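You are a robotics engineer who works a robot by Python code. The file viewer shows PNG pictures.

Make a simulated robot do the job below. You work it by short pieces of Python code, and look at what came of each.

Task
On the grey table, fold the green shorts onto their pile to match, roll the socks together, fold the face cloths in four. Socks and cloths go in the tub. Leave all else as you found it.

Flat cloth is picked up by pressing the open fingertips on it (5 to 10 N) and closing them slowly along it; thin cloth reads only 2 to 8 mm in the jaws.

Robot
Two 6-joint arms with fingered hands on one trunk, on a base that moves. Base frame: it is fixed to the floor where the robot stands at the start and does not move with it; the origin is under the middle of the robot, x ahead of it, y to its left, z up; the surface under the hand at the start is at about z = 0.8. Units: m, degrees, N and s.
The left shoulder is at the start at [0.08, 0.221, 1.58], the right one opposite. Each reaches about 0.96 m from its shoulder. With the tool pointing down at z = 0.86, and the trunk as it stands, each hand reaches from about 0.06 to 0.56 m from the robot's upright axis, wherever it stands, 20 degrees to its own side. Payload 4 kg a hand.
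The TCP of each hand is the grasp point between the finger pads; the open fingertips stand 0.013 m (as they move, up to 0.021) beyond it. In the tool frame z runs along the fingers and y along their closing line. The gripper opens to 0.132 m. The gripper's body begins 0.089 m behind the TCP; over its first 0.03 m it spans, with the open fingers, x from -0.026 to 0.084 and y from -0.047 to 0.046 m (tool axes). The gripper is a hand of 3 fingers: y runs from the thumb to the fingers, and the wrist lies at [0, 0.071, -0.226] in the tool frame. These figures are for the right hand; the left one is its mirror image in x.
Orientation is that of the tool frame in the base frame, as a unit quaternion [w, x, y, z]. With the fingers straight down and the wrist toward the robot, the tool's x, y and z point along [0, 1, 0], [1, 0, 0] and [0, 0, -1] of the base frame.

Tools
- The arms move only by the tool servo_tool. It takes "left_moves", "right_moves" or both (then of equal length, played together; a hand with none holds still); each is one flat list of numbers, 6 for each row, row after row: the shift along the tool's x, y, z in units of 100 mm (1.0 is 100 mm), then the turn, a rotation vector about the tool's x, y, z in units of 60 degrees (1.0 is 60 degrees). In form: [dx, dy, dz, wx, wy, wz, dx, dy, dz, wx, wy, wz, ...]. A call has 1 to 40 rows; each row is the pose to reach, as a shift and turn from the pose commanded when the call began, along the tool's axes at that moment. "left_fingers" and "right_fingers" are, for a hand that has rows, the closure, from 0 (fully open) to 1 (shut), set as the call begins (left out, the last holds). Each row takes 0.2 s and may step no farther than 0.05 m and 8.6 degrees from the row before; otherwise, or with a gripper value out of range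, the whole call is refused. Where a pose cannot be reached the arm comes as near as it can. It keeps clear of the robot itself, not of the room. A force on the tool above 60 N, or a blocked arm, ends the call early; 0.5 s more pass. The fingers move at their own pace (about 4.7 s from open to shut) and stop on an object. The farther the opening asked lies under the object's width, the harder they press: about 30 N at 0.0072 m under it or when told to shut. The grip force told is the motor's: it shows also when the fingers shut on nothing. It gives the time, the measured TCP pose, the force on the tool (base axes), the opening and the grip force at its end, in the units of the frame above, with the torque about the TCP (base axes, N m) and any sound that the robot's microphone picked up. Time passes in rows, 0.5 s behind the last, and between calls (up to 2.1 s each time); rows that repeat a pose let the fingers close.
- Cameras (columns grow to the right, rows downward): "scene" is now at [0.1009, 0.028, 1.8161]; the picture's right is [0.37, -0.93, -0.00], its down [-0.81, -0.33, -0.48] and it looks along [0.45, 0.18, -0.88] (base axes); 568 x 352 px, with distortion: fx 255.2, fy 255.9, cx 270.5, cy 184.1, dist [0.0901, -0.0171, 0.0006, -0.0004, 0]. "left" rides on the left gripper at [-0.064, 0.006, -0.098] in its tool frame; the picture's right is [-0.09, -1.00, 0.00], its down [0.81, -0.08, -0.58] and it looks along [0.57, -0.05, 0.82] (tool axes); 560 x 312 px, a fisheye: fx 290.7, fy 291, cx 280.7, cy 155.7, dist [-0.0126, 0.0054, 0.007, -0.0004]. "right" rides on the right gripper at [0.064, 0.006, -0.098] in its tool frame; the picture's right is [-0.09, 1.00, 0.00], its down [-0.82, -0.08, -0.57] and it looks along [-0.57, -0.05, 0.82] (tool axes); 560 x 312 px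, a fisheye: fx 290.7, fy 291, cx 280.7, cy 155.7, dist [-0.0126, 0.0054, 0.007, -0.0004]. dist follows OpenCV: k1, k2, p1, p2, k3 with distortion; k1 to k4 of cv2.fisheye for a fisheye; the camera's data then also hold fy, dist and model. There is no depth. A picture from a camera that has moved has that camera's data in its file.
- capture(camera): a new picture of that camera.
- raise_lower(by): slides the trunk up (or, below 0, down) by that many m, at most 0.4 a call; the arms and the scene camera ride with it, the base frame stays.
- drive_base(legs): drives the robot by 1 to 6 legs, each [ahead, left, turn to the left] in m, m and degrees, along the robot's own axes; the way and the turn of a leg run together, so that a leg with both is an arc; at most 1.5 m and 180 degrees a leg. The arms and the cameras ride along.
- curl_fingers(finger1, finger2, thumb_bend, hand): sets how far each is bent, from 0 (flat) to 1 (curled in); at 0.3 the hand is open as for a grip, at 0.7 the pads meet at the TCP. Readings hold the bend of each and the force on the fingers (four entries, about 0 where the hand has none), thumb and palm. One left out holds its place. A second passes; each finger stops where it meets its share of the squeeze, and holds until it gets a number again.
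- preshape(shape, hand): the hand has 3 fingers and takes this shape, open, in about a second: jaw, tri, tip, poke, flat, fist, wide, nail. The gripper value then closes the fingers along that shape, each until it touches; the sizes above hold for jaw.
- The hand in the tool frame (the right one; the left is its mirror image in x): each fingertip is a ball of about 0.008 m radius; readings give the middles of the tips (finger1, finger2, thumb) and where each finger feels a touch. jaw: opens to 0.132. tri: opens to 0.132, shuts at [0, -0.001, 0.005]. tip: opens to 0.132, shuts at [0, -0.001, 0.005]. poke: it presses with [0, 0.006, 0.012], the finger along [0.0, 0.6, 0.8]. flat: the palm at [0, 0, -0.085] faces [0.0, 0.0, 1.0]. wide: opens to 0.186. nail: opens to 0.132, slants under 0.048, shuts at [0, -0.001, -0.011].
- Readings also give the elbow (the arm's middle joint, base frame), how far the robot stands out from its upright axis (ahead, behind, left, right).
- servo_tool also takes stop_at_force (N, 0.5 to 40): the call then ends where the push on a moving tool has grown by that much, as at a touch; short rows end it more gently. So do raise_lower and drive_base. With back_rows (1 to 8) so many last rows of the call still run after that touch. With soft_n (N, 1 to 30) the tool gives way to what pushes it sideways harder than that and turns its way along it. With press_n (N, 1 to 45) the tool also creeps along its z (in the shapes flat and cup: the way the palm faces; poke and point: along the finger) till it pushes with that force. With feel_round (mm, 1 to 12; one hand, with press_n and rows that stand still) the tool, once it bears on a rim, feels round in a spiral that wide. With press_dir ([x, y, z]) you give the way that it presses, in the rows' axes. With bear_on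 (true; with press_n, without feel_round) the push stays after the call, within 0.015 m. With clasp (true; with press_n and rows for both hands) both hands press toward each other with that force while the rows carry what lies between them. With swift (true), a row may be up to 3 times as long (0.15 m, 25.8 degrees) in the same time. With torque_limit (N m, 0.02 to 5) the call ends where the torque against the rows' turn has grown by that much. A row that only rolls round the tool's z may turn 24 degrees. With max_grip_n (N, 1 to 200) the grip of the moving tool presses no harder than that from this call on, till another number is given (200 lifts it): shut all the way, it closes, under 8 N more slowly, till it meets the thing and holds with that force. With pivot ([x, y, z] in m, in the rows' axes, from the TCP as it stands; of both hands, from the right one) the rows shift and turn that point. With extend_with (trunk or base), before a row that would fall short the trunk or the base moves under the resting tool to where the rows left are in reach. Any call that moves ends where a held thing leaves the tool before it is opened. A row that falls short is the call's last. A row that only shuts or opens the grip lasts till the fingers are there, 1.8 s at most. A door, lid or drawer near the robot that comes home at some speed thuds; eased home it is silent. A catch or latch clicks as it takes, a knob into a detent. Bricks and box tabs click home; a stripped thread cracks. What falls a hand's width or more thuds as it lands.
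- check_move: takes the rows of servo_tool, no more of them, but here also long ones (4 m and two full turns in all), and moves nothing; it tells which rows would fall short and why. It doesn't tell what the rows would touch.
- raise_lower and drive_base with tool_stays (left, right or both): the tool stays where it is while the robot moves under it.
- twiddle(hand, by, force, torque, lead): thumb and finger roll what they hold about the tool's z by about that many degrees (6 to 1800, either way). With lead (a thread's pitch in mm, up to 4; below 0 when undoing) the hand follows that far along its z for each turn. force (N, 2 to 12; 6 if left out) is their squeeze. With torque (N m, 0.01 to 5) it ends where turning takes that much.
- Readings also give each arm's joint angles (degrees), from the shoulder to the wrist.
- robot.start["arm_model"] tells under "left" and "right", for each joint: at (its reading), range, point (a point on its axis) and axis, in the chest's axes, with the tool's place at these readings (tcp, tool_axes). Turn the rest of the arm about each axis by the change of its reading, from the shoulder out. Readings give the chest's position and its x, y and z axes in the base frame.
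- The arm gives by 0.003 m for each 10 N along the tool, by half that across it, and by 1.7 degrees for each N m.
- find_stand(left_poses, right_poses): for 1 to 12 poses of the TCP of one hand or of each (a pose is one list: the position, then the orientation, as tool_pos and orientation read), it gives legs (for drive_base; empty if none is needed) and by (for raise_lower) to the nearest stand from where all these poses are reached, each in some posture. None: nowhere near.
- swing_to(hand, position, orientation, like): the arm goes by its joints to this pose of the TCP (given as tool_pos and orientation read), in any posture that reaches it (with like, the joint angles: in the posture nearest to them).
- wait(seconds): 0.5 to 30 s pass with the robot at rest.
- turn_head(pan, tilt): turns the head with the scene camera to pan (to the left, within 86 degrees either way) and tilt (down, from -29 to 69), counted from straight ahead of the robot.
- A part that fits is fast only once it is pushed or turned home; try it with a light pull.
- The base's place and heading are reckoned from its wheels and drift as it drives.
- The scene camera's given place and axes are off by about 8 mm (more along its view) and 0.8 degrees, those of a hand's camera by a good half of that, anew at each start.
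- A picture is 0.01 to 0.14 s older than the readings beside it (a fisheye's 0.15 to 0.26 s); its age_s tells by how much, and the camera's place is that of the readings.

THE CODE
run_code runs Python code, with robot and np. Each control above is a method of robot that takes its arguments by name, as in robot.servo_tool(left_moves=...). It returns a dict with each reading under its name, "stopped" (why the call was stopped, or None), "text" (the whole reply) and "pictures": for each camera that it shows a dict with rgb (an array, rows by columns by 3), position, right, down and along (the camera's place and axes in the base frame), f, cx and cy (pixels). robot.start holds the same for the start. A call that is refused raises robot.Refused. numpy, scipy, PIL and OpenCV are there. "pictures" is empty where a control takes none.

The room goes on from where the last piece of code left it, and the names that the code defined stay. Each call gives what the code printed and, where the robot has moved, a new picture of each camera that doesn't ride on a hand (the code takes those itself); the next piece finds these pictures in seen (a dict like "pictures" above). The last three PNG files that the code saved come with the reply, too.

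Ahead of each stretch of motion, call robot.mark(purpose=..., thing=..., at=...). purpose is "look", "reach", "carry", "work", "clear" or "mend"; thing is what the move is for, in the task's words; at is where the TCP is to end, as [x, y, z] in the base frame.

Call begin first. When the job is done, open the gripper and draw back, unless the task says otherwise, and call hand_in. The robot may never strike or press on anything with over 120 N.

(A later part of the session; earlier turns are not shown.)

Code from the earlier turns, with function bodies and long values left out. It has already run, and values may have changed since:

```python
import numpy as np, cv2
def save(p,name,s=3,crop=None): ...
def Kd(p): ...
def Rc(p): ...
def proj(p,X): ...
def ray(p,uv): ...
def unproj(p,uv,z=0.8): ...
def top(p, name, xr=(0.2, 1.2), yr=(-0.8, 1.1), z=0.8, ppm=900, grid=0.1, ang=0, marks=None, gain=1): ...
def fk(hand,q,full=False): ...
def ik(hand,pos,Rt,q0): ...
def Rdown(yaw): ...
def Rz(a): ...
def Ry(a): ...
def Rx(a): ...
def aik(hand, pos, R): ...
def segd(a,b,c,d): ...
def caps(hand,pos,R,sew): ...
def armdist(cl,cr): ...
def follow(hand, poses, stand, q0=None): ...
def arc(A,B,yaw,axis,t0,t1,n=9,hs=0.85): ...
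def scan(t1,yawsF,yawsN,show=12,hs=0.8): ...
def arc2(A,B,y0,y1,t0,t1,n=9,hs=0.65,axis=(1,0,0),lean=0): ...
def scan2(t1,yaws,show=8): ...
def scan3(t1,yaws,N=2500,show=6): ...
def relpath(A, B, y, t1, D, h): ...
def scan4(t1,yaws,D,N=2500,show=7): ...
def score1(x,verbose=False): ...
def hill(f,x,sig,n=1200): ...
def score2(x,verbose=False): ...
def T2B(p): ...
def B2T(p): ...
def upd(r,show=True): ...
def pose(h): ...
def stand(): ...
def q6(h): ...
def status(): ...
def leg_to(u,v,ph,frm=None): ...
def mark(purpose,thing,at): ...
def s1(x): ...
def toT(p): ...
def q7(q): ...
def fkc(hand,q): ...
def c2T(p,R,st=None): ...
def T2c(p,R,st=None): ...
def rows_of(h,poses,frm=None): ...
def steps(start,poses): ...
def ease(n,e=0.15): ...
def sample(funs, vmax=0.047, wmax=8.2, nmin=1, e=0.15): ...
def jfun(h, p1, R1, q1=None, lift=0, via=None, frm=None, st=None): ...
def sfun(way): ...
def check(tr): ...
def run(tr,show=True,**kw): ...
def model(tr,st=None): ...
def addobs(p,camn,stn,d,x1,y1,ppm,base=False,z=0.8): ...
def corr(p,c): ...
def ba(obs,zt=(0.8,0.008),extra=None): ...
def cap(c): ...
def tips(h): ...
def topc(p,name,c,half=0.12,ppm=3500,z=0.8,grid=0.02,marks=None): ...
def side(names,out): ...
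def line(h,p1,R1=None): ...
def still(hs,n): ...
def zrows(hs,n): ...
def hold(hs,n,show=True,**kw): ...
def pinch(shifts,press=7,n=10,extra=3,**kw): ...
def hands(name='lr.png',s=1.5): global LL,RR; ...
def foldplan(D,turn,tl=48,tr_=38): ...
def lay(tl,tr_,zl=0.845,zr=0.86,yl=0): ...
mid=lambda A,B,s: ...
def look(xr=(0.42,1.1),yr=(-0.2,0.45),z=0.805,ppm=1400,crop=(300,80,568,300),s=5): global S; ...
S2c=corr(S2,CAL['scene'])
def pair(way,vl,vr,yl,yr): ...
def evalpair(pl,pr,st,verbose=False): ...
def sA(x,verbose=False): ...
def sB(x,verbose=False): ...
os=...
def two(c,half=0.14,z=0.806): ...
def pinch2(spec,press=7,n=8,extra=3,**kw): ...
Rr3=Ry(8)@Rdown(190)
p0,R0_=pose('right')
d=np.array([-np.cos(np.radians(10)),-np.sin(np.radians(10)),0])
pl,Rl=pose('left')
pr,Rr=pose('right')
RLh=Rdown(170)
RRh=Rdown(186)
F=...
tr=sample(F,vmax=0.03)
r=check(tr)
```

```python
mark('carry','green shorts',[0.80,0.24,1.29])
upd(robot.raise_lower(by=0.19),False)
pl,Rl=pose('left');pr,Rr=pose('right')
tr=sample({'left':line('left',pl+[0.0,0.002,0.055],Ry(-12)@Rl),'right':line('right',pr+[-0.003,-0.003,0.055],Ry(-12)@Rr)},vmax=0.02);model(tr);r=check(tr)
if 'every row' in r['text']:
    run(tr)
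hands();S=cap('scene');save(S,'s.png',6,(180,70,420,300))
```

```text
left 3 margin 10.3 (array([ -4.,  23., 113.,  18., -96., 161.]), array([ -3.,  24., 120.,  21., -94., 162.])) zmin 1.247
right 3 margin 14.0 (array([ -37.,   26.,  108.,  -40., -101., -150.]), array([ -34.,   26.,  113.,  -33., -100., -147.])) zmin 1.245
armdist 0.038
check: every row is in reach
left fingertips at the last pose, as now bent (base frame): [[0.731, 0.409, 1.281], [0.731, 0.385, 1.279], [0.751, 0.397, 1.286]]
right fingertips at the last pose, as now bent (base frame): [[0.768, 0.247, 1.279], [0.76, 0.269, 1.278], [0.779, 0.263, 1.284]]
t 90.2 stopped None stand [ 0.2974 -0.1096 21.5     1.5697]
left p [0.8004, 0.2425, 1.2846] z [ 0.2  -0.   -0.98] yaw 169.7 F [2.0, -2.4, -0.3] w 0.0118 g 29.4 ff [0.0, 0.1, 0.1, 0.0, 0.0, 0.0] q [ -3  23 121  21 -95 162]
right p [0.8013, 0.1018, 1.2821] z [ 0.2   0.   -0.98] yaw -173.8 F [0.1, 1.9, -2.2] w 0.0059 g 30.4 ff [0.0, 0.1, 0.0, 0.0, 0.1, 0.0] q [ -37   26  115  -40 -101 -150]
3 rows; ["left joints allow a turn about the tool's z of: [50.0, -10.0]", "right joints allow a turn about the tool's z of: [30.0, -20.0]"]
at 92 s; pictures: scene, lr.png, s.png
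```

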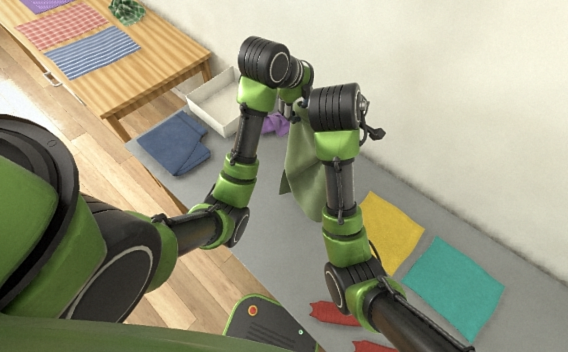

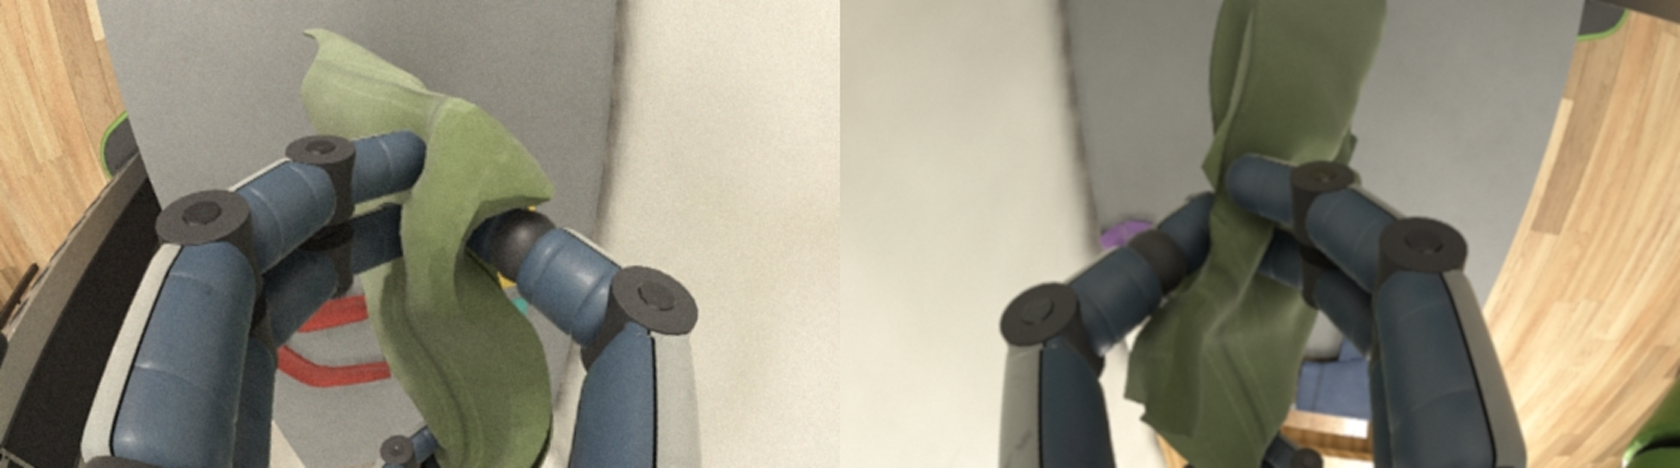

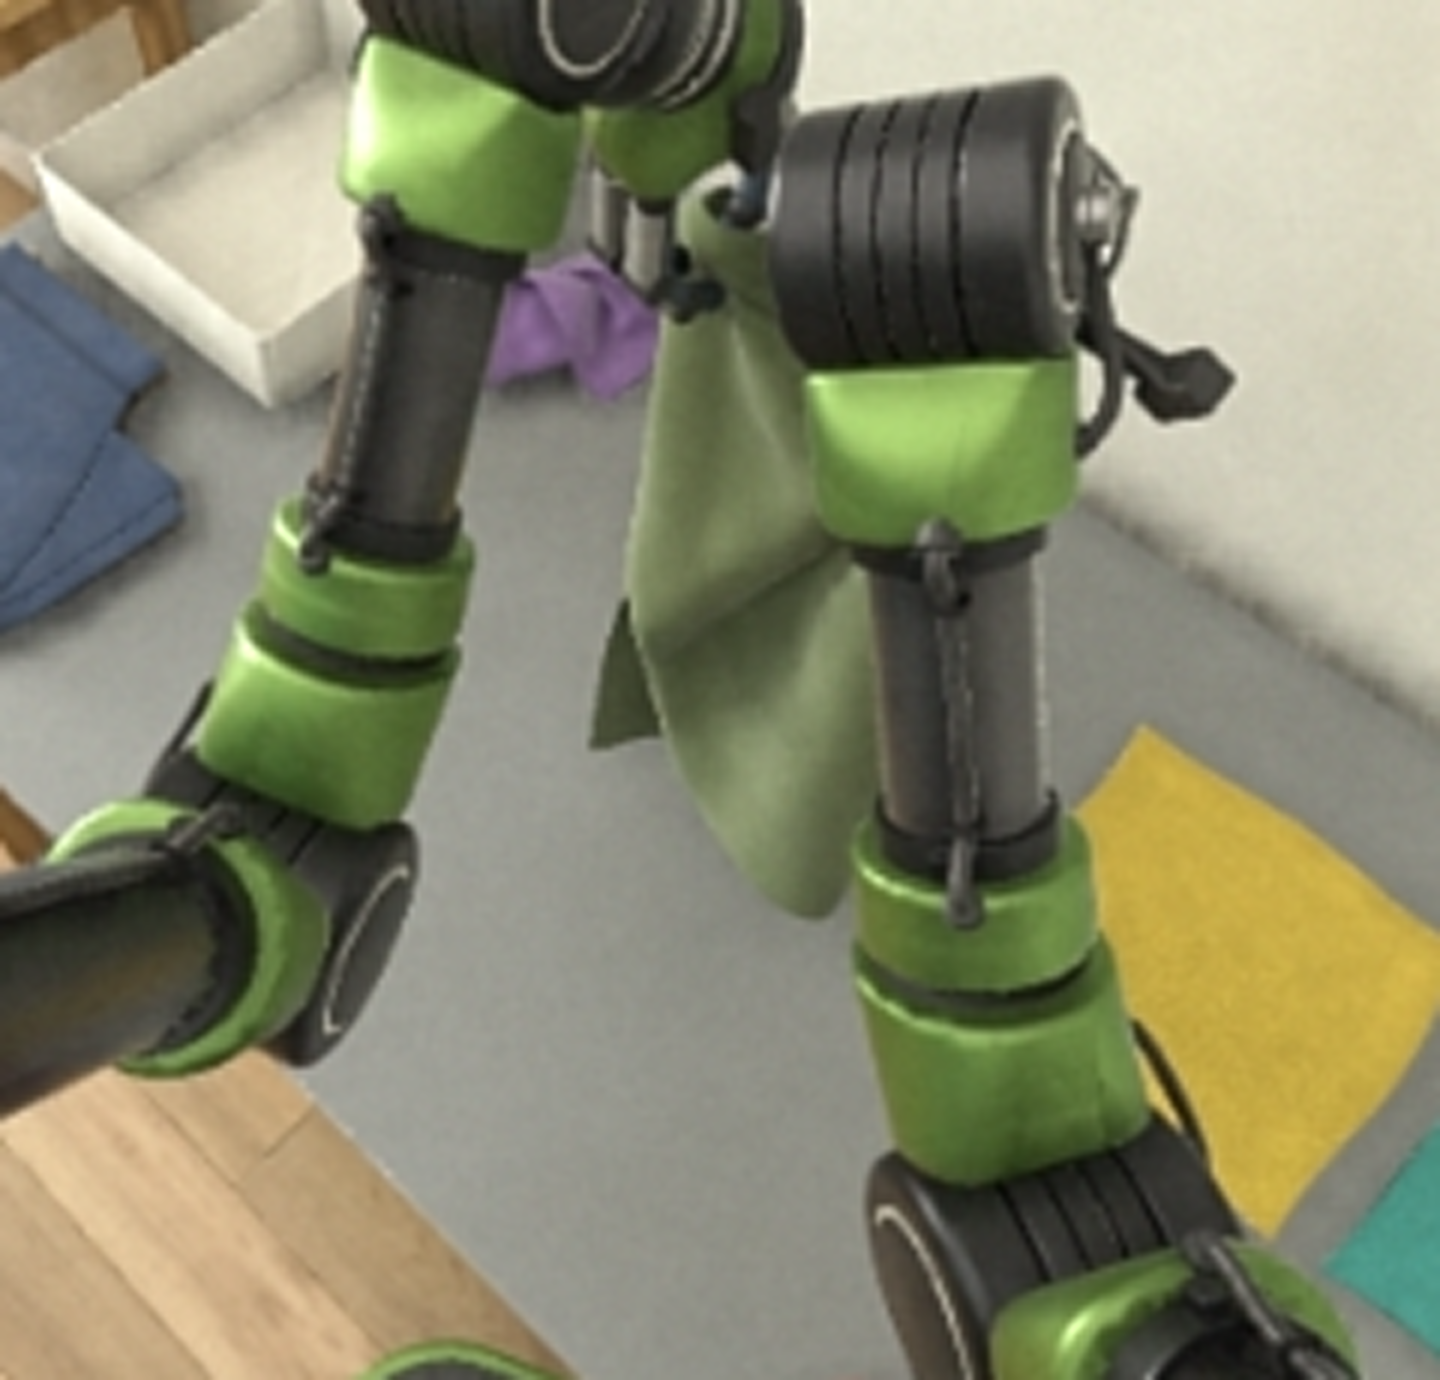

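```python
S=cap('scene');hands(s=1.6)
pts=np.array([[590,748],[645,650],[810,918],[700,810],[870,870]])/6+[180,70]-0.4
for z in(0.85,0.9,0.95,1.0,1.05): print(z,np.round(unproj(S,pts,z)[:,:2],3).tolist())
print(S['position'],LL['position'],RR['position'])
for z in(0.85,0.95,1.05): print('L',z,np.round(unproj(LL,[[204,22],[202,62]],z)[:,:2],3).tolist(),'R',np.round(unproj(RR,[[250,2],[362,2],[342,92]],z)[:,:2],3).tolist())
save(S,'s.png',10,(260,90,370,240))
```

```text
0.85 [[0.76, 0.248], [0.845, 0.272], [0.765, 0.061], [0.775, 0.163], [0.819, 0.052]]
0.9 [[0.74, 0.233], [0.821, 0.255], [0.745, 0.056], [0.755, 0.152], [0.796, 0.048]]
0.95 [[0.72, 0.218], [0.796, 0.239], [0.725, 0.05], [0.734, 0.141], [0.773, 0.043]]
1.0 [[0.7, 0.203], [0.772, 0.223], [0.705, 0.045], [0.713, 0.131], [0.75, 0.038]]
1.05 [[0.68, 0.188], [0.747, 0.206], [0.685, 0.04], [0.693, 0.12], [0.727, 0.033]]
[ 0.3812 -0.04    1.8015] [0.7874 0.3018 1.3811] [0.7804 0.036  1.3795]
L 0.85 [[0.752, 0.238], [0.735, 0.164]] R [[0.948, 0.081], [0.747, 0.068], [0.766, 0.245]]
L 0.95 [[0.759, 0.25], [0.745, 0.19]] R [[0.916, 0.073], [0.754, 0.062], [0.769, 0.205]]
L 1.05 [[0.765, 0.262], [0.755, 0.216]] R [[0.885, 0.064], [0.76, 0.056], [0.772, 0.166]]
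at 95 s; pictures: lr.png, s.png
```

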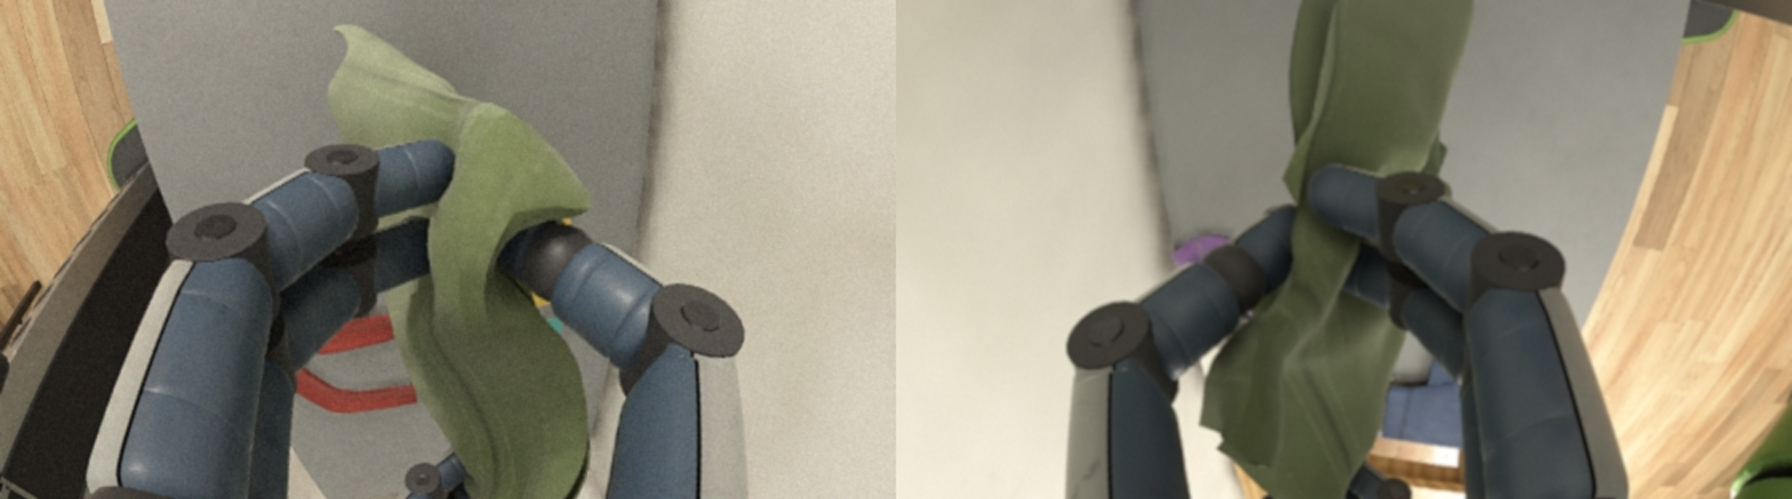

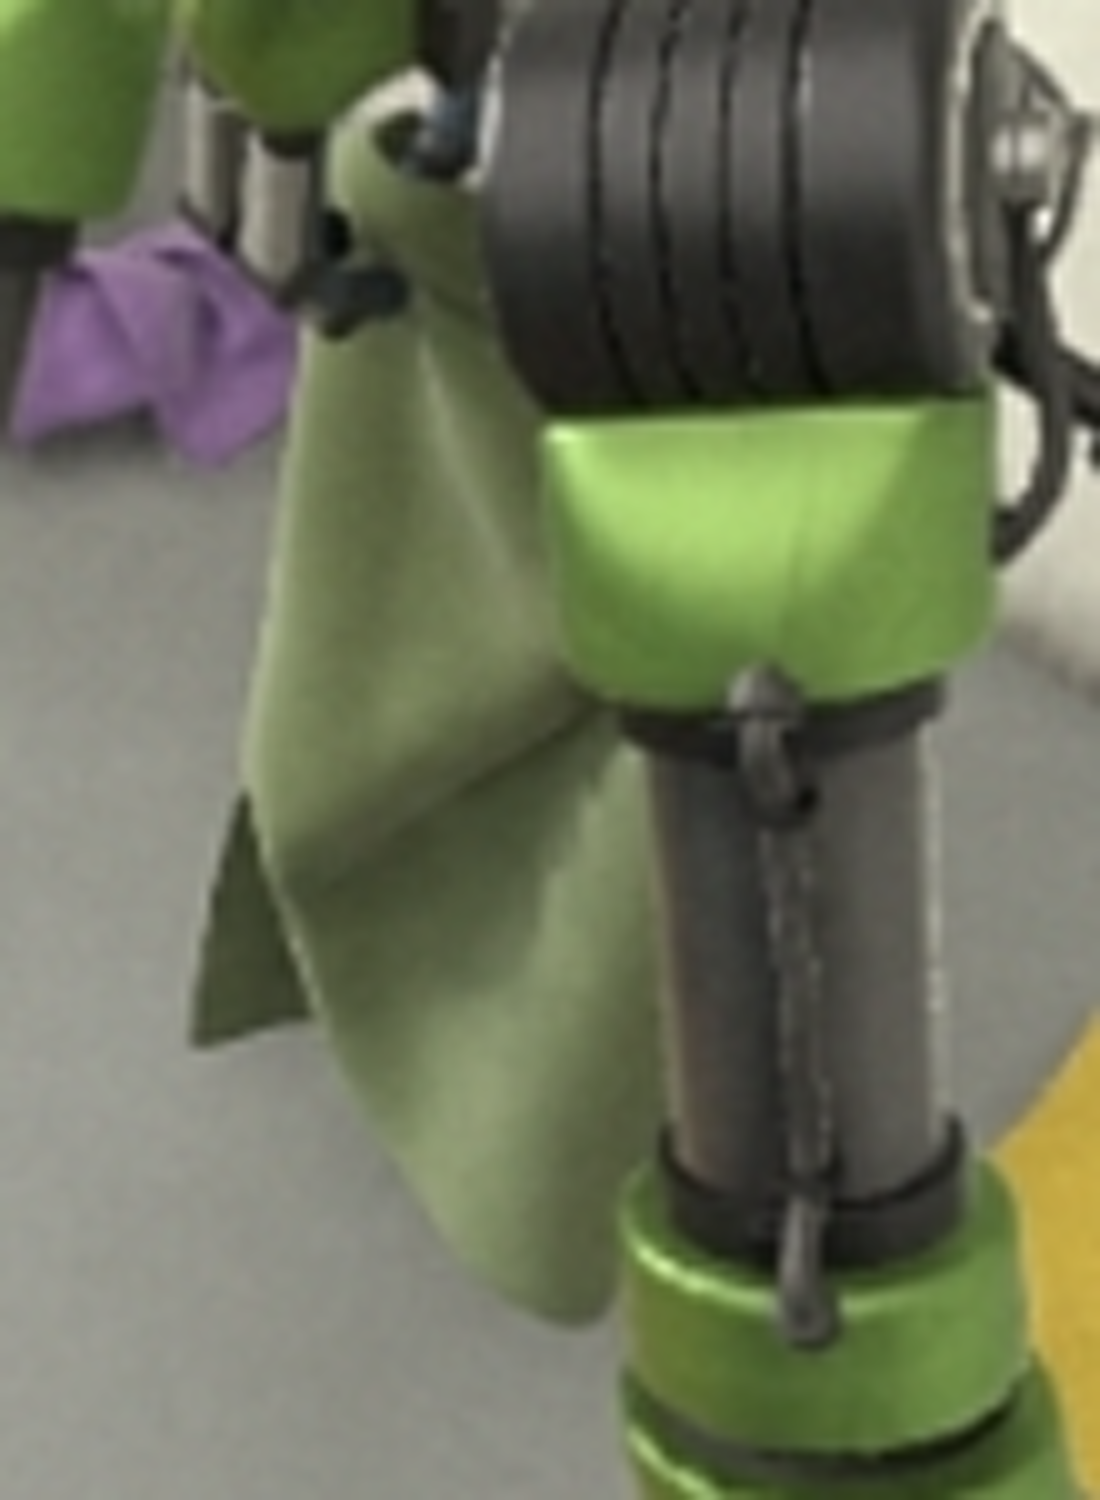

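```python
pl,Rl=pose('left');pr,Rr=pose('right')
tr=sample({'left':line('left',pl+[0.003,0.003,-0.012],Rx(-8)@Rz(-6)@Rl),'right':line('right',pr+[-0.012,0.003,0.025],Rx(-8)@Rz(-16)@Rr)},vmax=0.008,wmax=4);model(tr);r=check(tr)
if 'every row' in r['text']:
    mark('carry','green shorts',pr+[-0.012,0.003,0.025])
    run(tr)
hands(s=1.6);S=cap('scene');save(S,'s.png',8,(240,80,380,240))
```

```text
left 5 margin 10.5 (array([ -2.,  24., 115.,  23., -94., 160.]), array([  2.,  24., 119.,  34., -93., 161.])) zmin 1.273
right 5 margin 5.0 (array([ -41.,   28.,  103.,  -58., -110., -149.]), array([ -38.,   34.,  112.,  -43., -102., -146.])) zmin 1.286
armdist 0.036
check: every row is in reach
left fingertips at the last pose, as now bent (base frame): [[0.736, 0.412, 1.268], [0.734, 0.388, 1.269], [0.753, 0.399, 1.274]]
right fingertips at the last pose, as now bent (base frame): [[0.754, 0.246, 1.306], [0.751, 0.27, 1.302], [0.767, 0.259, 1.309]]
t 96.2 stopped None stand [ 0.2974 -0.1096 21.5     1.5698]
left p [0.8031, 0.2446, 1.2738] z [ 0.2  -0.16 -0.97] yaw 165.6 F [0.9, -5.8, 2.0] w 0.0118 g 30.1 ff [0.0, 0.1, 0.0, 0.0, 0.0, 0.0] q [  2  23 117  34 -94 161]
right p [0.7885, 0.1064, 1.3078] z [ 0.2  -0.19 -0.96] yaw 171.9 F [-0.4, 5.6, -4.1] w 0.0059 g 30.4 ff [0.0, 0.1, 0.0, 0.0, 0.1, 0.1] q [ -42   34  105  -58 -111 -147]
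5 rows; ["left joints allow a turn about the tool's z of: [50.0, -10.0]", "right joints allow a turn about the tool's z of: [10.0, -30.0]"]
at 98 s; pictures: scene, lr.png, s.png
```

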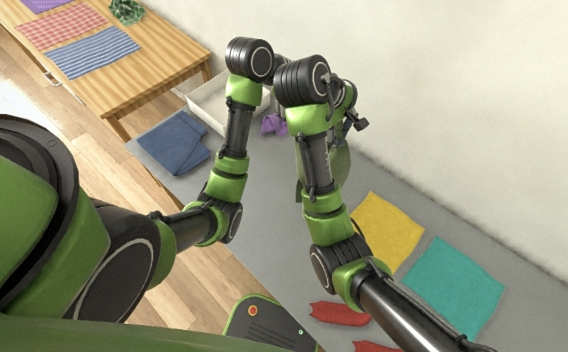

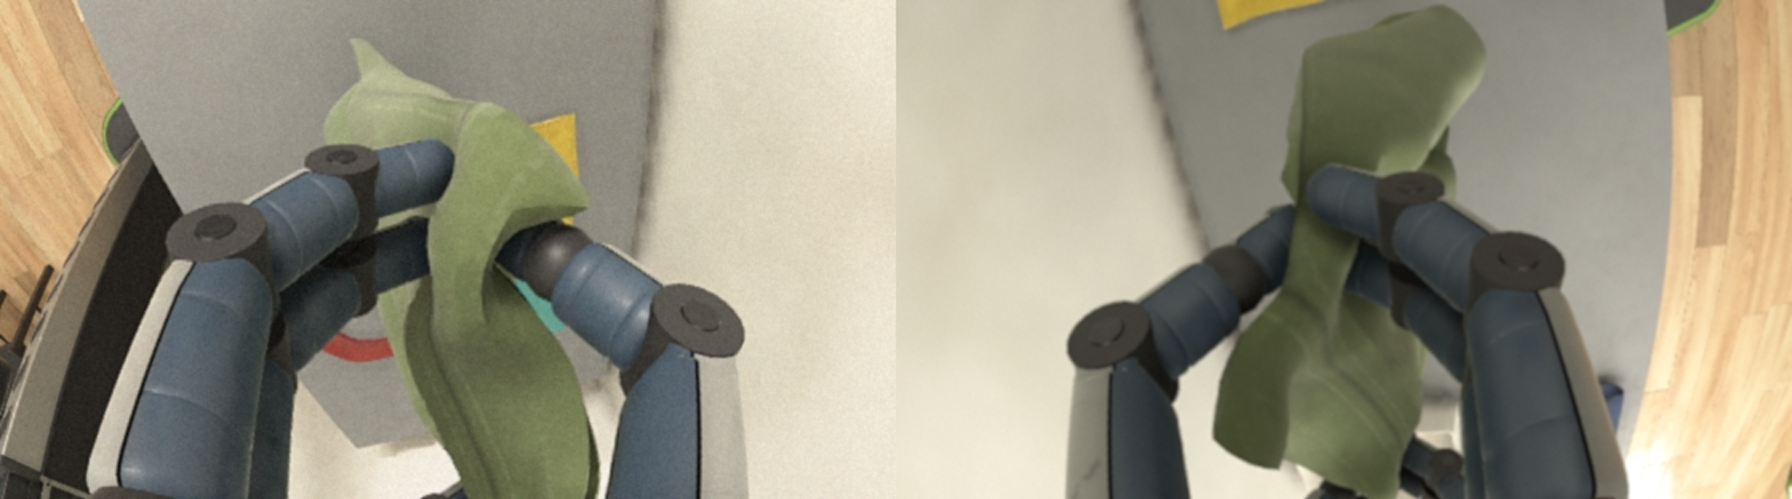

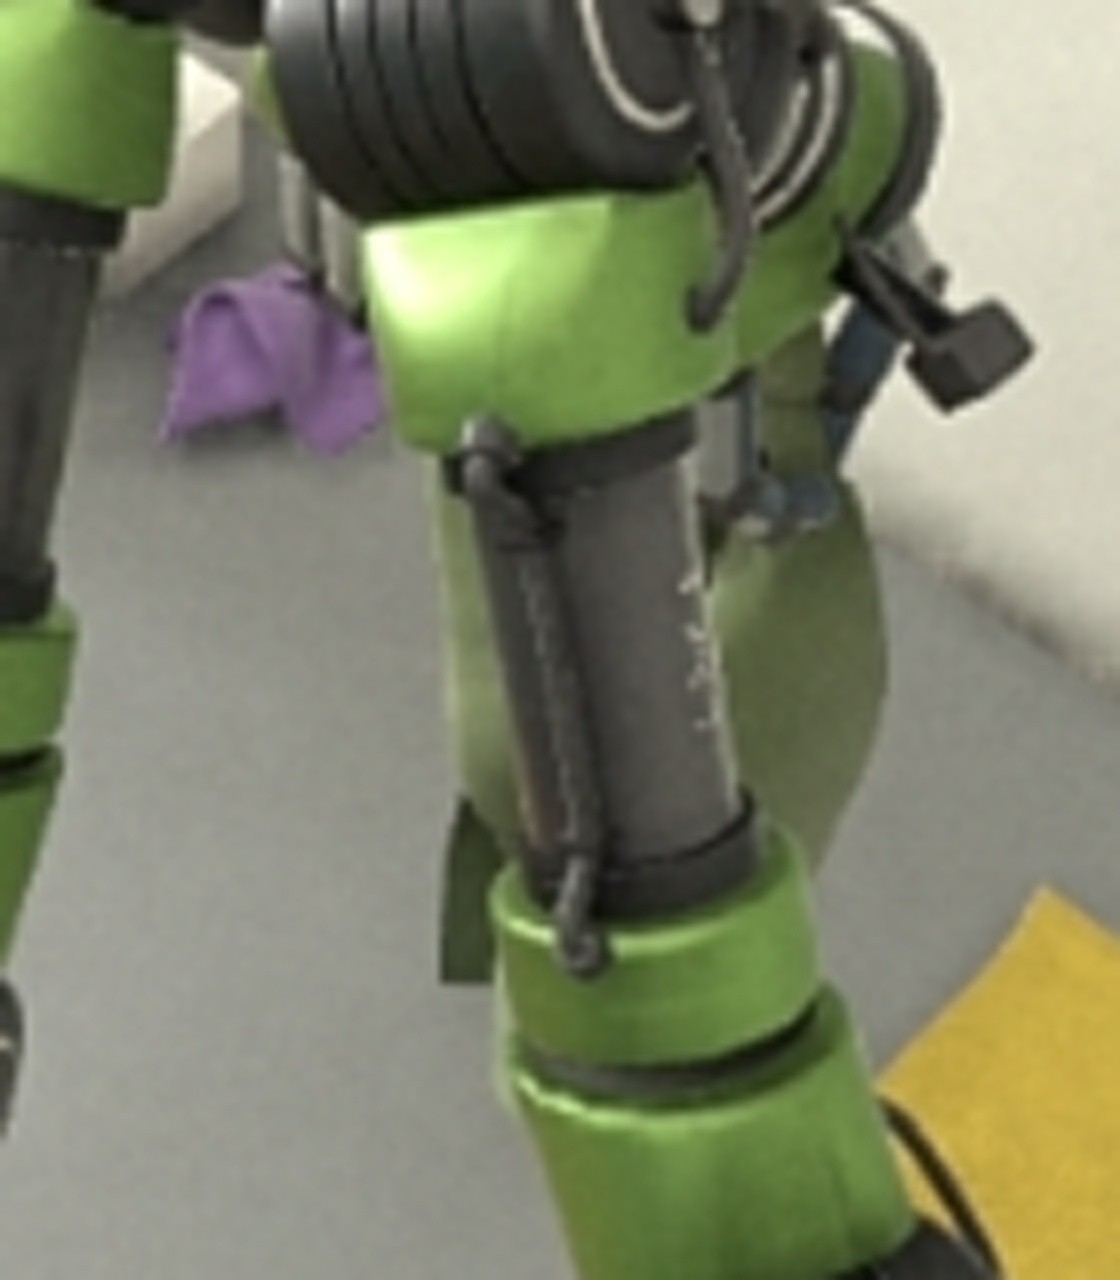

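```python
for z in(0.86,0.9): print(z,np.round(unproj(RR,(np.array([[1305,50],[1390,22],[1440,5],[1485,50],[1450,150]])-[896,0])/1.6,z)[:,:2],3).tolist())
pl,Rl=pose('left');pr,Rr=pose('right')
tr=sample({'left':line('left',[0.803,0.244,1.292],Rx(3)@Rl),'right':line('right',[0.795,0.107,1.28],Rz(4)@Rr)},vmax=0.008,wmax=4);model(tr);r=check(tr)
if 'every row' in r['text']:
    mark('carry','green shorts',[0.795,0.107,1.28])
    run(tr)
hands(s=1.6);S=cap('scene');save(S,'s.png',8,(240,80,380,240))
top(RR,'t.png',xr=(0.6,1.0),yr=(-0.05,0.35),ppm=2000,grid=0.02,z=0.86)
```

```text
0.86 [[0.937, 0.043], [0.828, 0.033], [0.767, 0.024], [0.726, 0.084], [0.787, 0.197]]
0.9 [[0.923, 0.045], [0.822, 0.035], [0.766, 0.027], [0.728, 0.082], [0.784, 0.187]]
left 4 margin 11.7 (array([  1.,  24., 115.,  31., -96., 160.]), array([  2.,  26., 117.,  33., -94., 160.])) zmin 1.278
right 4 margin 5.9 (array([ -42.,   31.,  103.,  -57., -109., -146.]), array([ -41.,   34.,  103.,  -54., -106., -145.])) zmin 1.28
armdist 0.015
check: every row is in reach
left fingertips at the last pose, as now bent (base frame): [[0.736, 0.412, 1.287], [0.734, 0.388, 1.287], [0.753, 0.399, 1.292]]
right fingertips at the last pose, as now bent (base frame): [[0.761, 0.248, 1.278], [0.756, 0.272, 1.274], [0.773, 0.262, 1.281]]
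t 102.5 stopped None stand [ 0.2974 -0.1096 21.5     1.5698]
left p [0.8034, 0.2445, 1.2905] z [ 0.2  -0.11 -0.97] yaw 164.8 F [1.5, -3.5, -1.3] w 0.0116 g 29.6 ff [0.0, 0.0, 0.0, 0.1, 0.0, 0.0] q [  0  25 118  31 -96 161]
right p [0.7952, 0.1059, 1.2802] z [ 0.21 -0.18 -0.96] yaw 175.7 F [0.1, 2.4, -0.6] w 0.006 g 29.6 ff [0.0, 0.1, 0.1, 0.0, 0.0, 0.0] q [ -41   30  105  -55 -106 -146]
4 rows; ["left joints allow a turn about the tool's z of: [50.0, -10.0]", "right joints allow a turn about the tool's z of: [20.0, -30.0]"]
at 104 s; pictures: scene, lr.png, s.png, t.png
```

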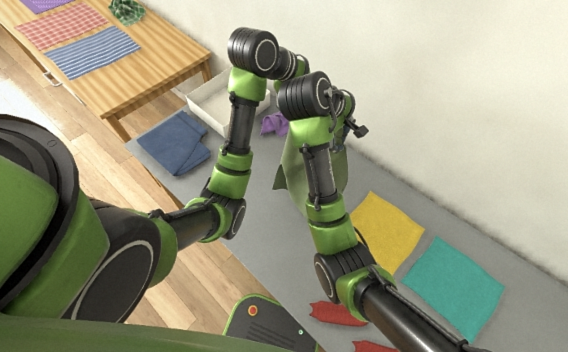

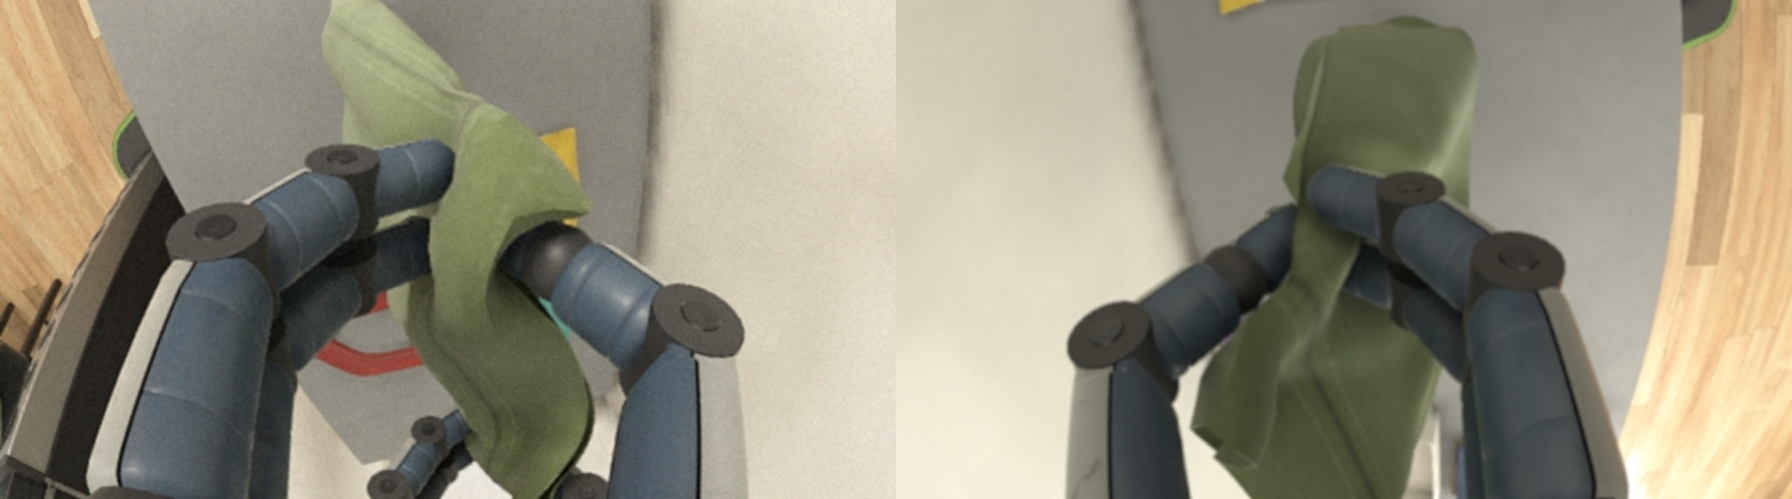

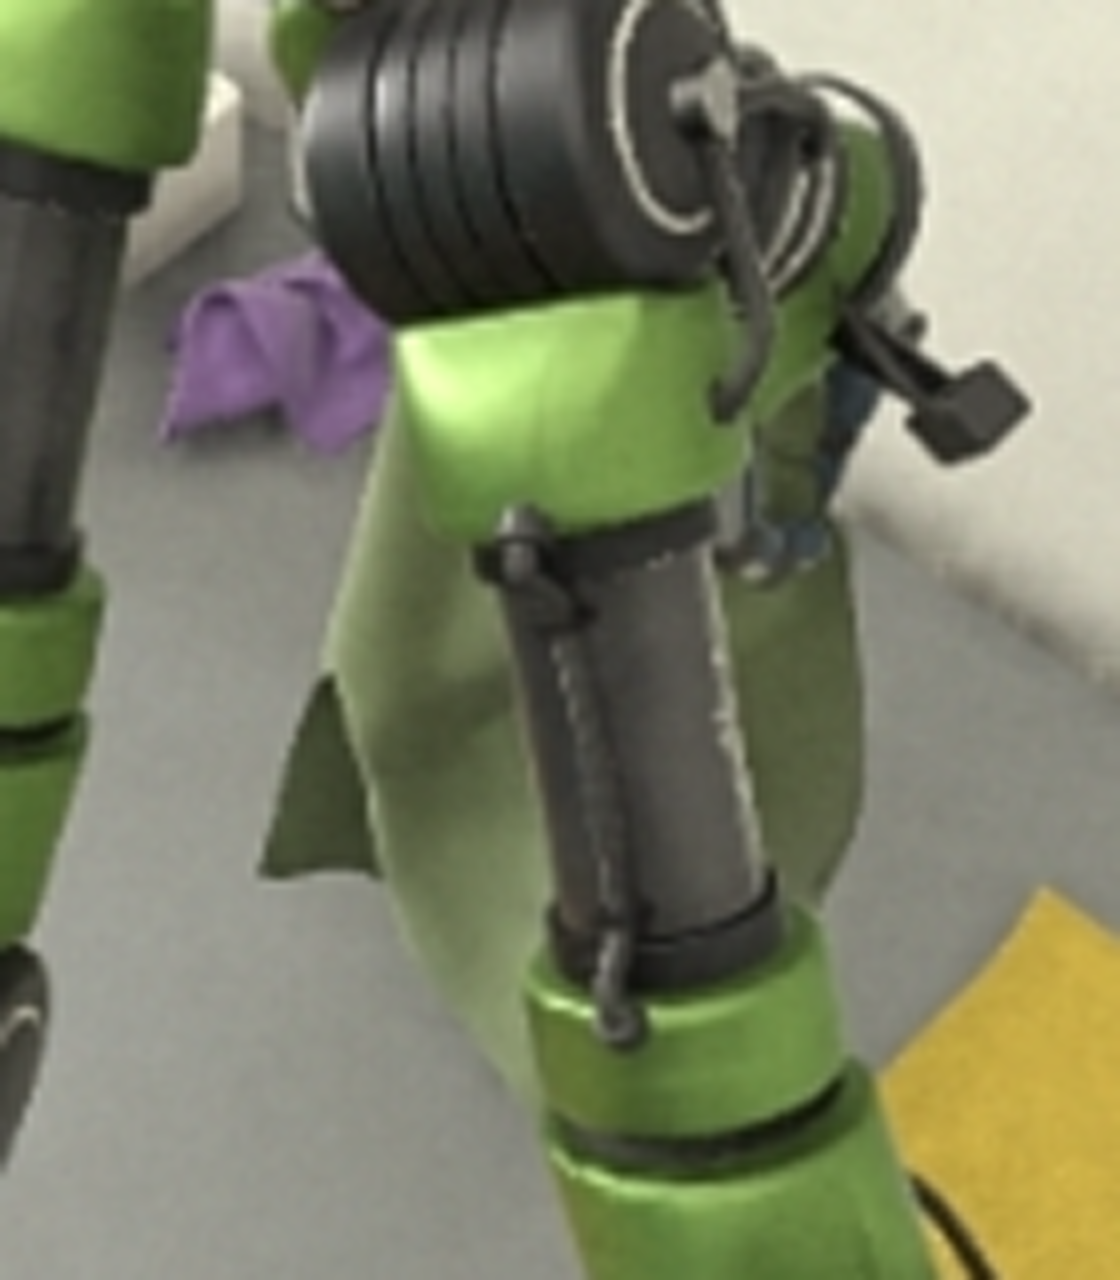

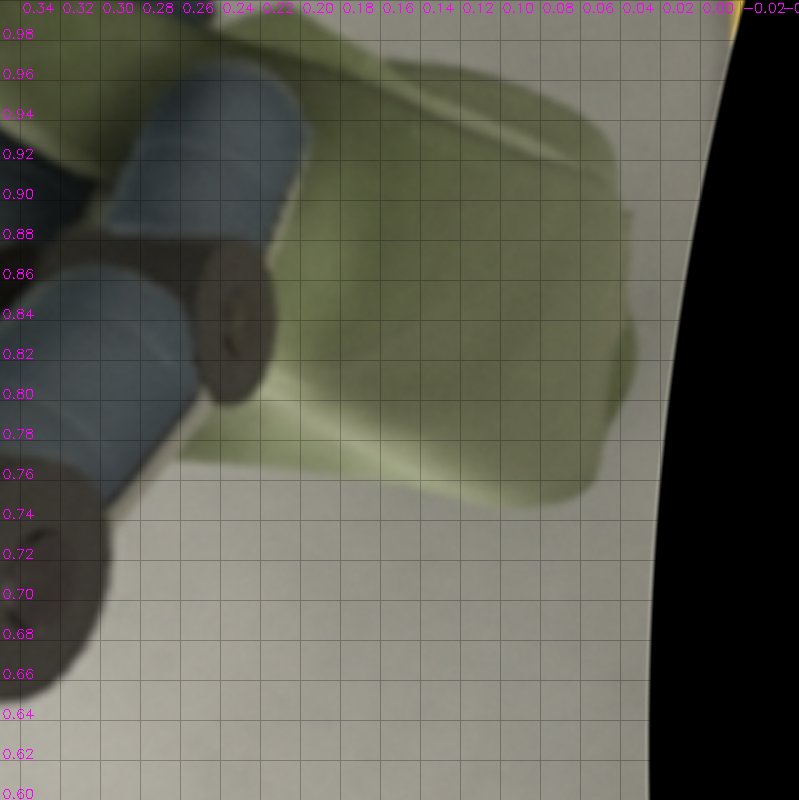

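```python
def duo(u,v,z,th,t,dzl=0.008):
    pr=np.array([u,v,z]);pl=pr+Rz(th)@np.array([0.005,0.135,dzl])
    return (pl,Rz(th)@Rx(-6)@Ry(-t)@Rdown(166)),(pr,Rz(th)@Rx(-2)@Ry(-t)@Rdown(183))
def wayB(t): return [duo(0.755,0.72,1.29,-28,t),duo(0.745,0.72,1.25,-28,t),duo(0.64,0.745,1.16,-18,t*.85),duo(0.52,0.768,1.055,0,t*.6),duo(0.63,0.768,0.955,0,t*.5),duo(0.745,0.768,0.85,0,12)]
def sB(x,verbose=False):
    if x[0]>0.31 or x[4]>40 or x[4]<0 or x[3]>1.585: return -200
    W=wayB(x[4]);return evalpair([w[0] for w in W],[w[1] for w in W],x[:4],verbose)-0.1*x[4]
for x0 in([0.15,0.6,20,1.55,25],[0.18,0.65,5,1.55,20]):
    xB,b=hill(sB,x0,[.03,.05,6,.03,5],600);print(xB,b);sB(xB,True)
```

```text
[ 0.1596  0.6815  8.881   1.567  18.996 ] 14.298393774892377
[[ -6  -6  -3   0  -3  -5]
 [ 34  30   6 -25  -8  14]
 [ 99  99 119 131 101  56]
 [ 38  38  32  23  24  41]
 [-84 -81 -77 -58 -47 -25]
 [151 148 151 156 153 133]] 
 [[ -32  -33  -43  -56  -41  -31]
 [  29   25    9   -7    2   21]
 [ 107  107  114  115   90   44]
 [ -53  -53  -51  -45  -41  -58]
 [ -99  -96  -93  -83  -61  -35]
 [-143 -139 -132 -124 -124 -105]] 0.040601090488953905
[ 0.1462  0.6741  7.8404  1.5603 17.7446] 14.338258631090405
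[[ -4  -4  -1   2  -1  -3]
 [ 37  32   8 -23  -6  15]
 [ 96  97 118 131 100  56]
 [ 38  38  33  24  24  42]
 [-85 -82 -79 -61 -49 -26]
 [150 148 151 155 153 132]] 
 [[ -32  -33  -42  -55  -40  -31]
 [  33   28   12   -4    5   25]
 [ 103  103  112  114   88   39]
 [ -52  -52  -49  -43  -39  -59]
 [ -99  -96  -93  -83  -61  -35]
 [-143 -139 -133 -126 -126 -103]] 0.04028179270009851
at 104 s; pictures: none, as the robot has not moved
```

```python
foot=unproj(S2c,[[737/2.5,484/2.5],[736/2.5,401/2.5]],0.0);print('feet',foot)
s=stand();tg=(0.155,0.68,8.5)
corner=np.array(tg[:2])+(Rz(tg[2])@[0.29,0.23,0])[:2];print('base corner',corner)
if np.linalg.norm(foot[0,:2]-corner)>0.06 and foot[0,0]>corner[0]+0.04:
    mark('carry','green shorts',[0.69,0.778,1.28])
    upd(robot.drive_base(legs=[leg_to(*tg)]))
    hands(s=1.6);S=cap('scene');save(S,'s.png',4,(130,30,460,320))
    top(S,'t.png',xr=(0.42,1.2),yr=(0.4,1.1),ppm=1400,grid=0.05,z=0.818)
```

```text
feet [[ 0.5193  0.9144  0.    ]
 [ 0.5326  1.2298 -0.    ]]
base corner [0.4078 0.9503]
t 109.4 stopped None stand [ 0.1358  0.7036 10.      1.5698]
left p [0.7048, 0.9497, 1.291] z [ 0.18 -0.15 -0.97] yaw 153.3 F [-0.1, -2.2, -1.4] w 0.0113 g 30.3 ff [0.0, 0.0, 0.0, 0.0, 0.0, 0.0] q [  1  25 118  31 -96 161]
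right p [0.6695, 0.815, 1.2804] z [ 0.17 -0.22 -0.96] yaw 164.3 F [-0.1, 3.0, -0.6] w 0.006 g 30.0 ff [0.0, 0.0, 0.0, 0.1, 0.0, 0.1] q [ -41   30  105  -55 -106 -146]
at 111 s; pictures: scene, lr.png, s.png, t.png
```

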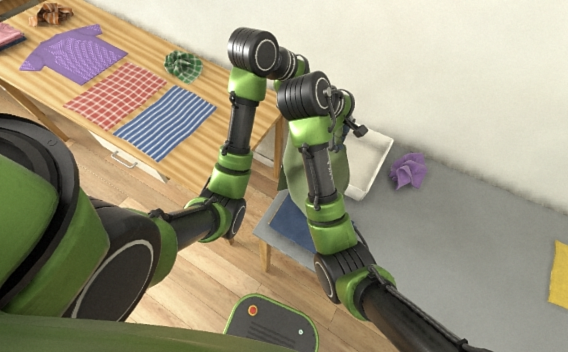

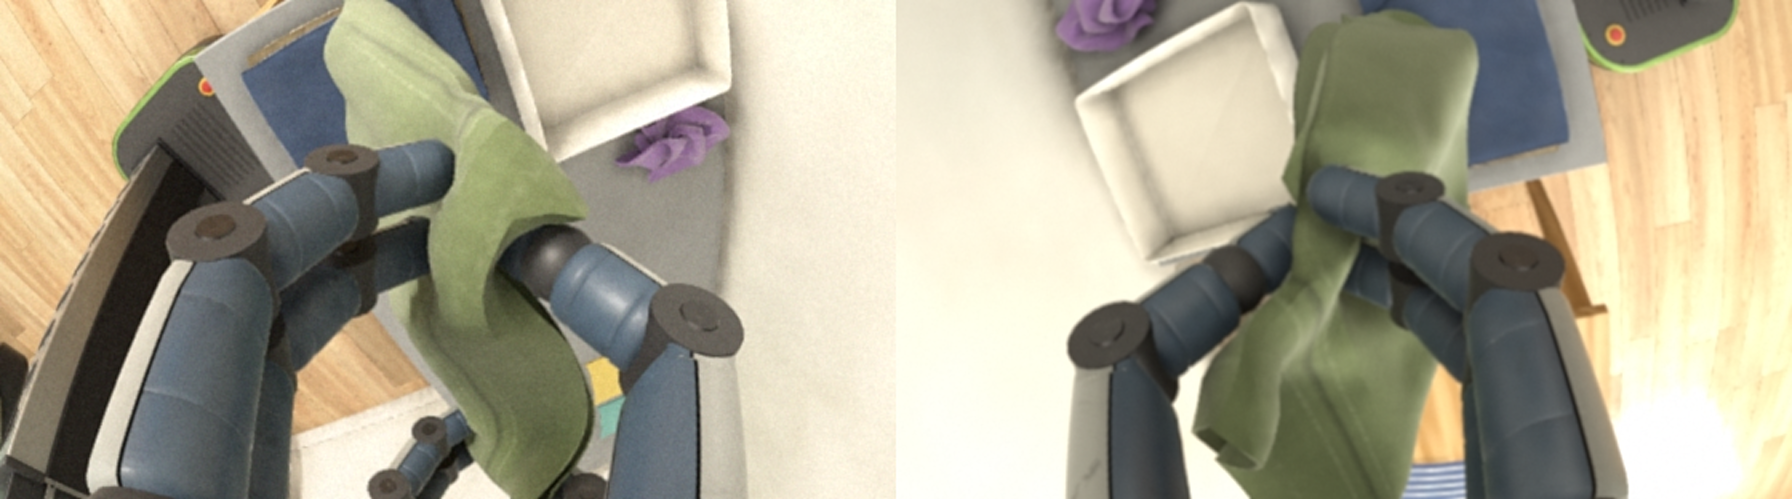

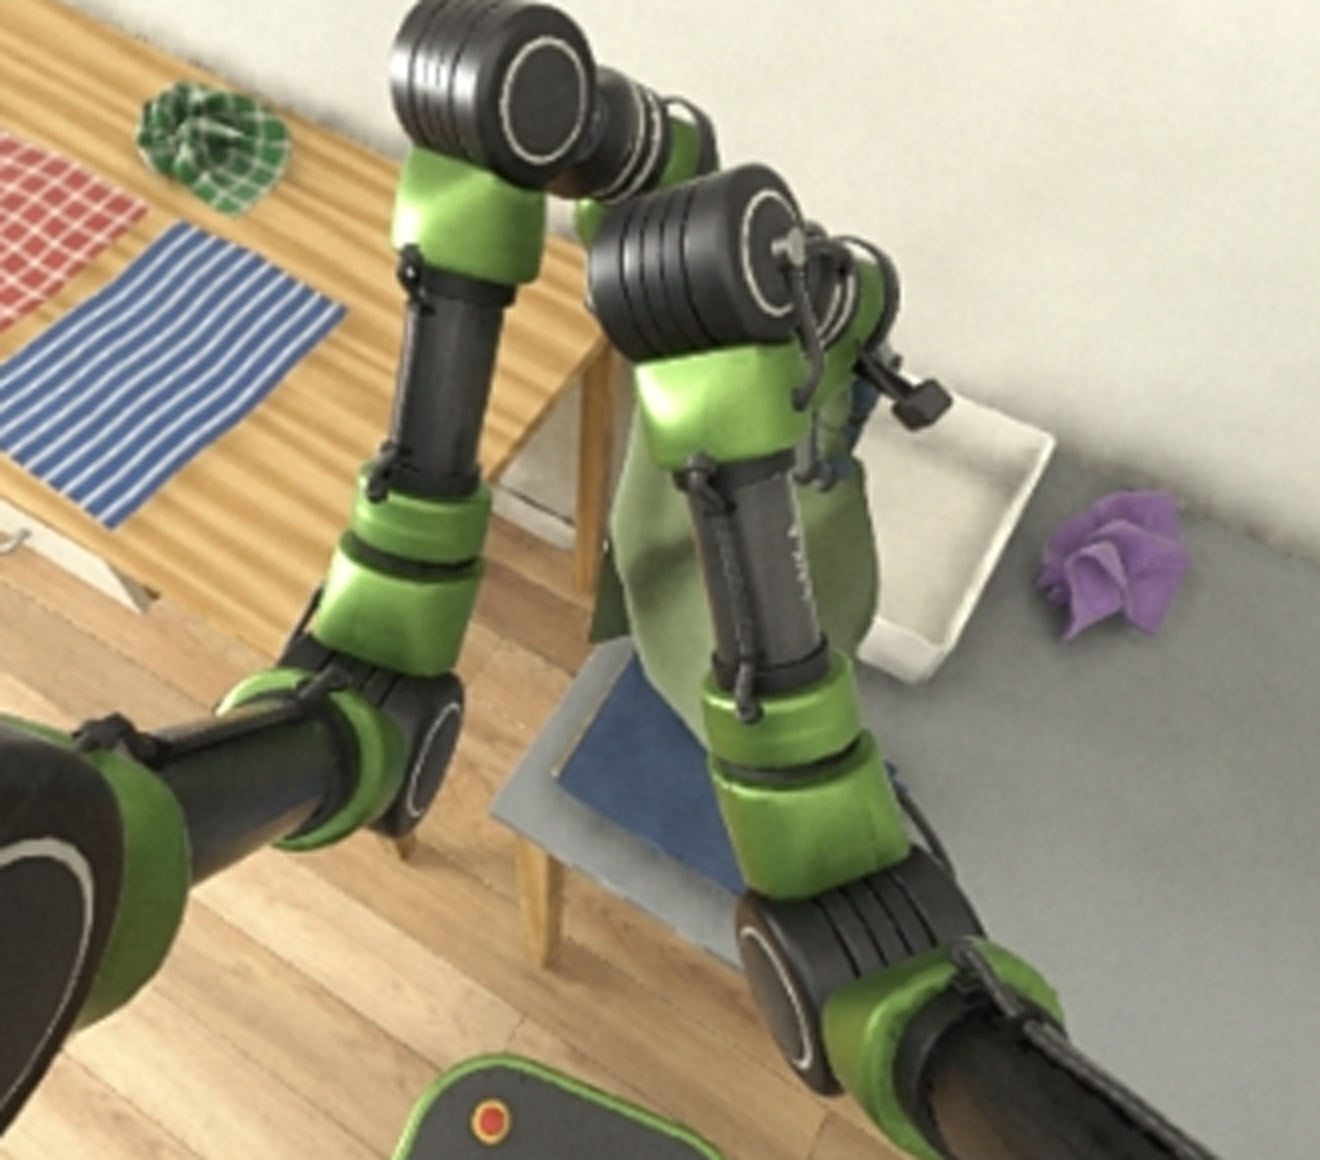

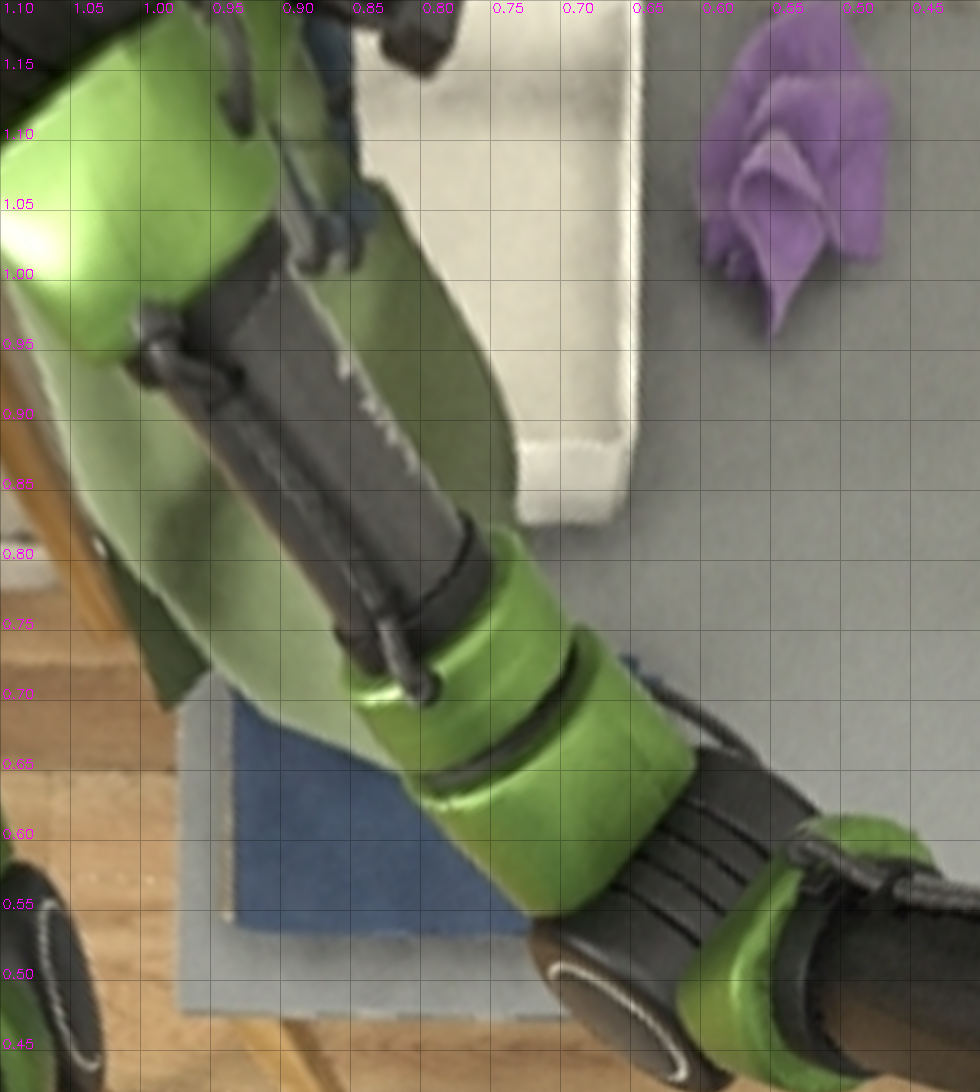

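```python
top(LL,'a.png',xr=(0.44,0.92),yr=(0.56,1.02),ppm=1800,grid=0.02,z=0.818);top(RR,'b.png',xr=(0.44,0.92),yr=(0.56,1.02),ppm=1800,grid=0.02,z=0.818);side(['a.png','b.png'],'ab.png');os.remove('a.png');os.remove('b.png')
```

```text
at 111 s; pictures: ab.png
```

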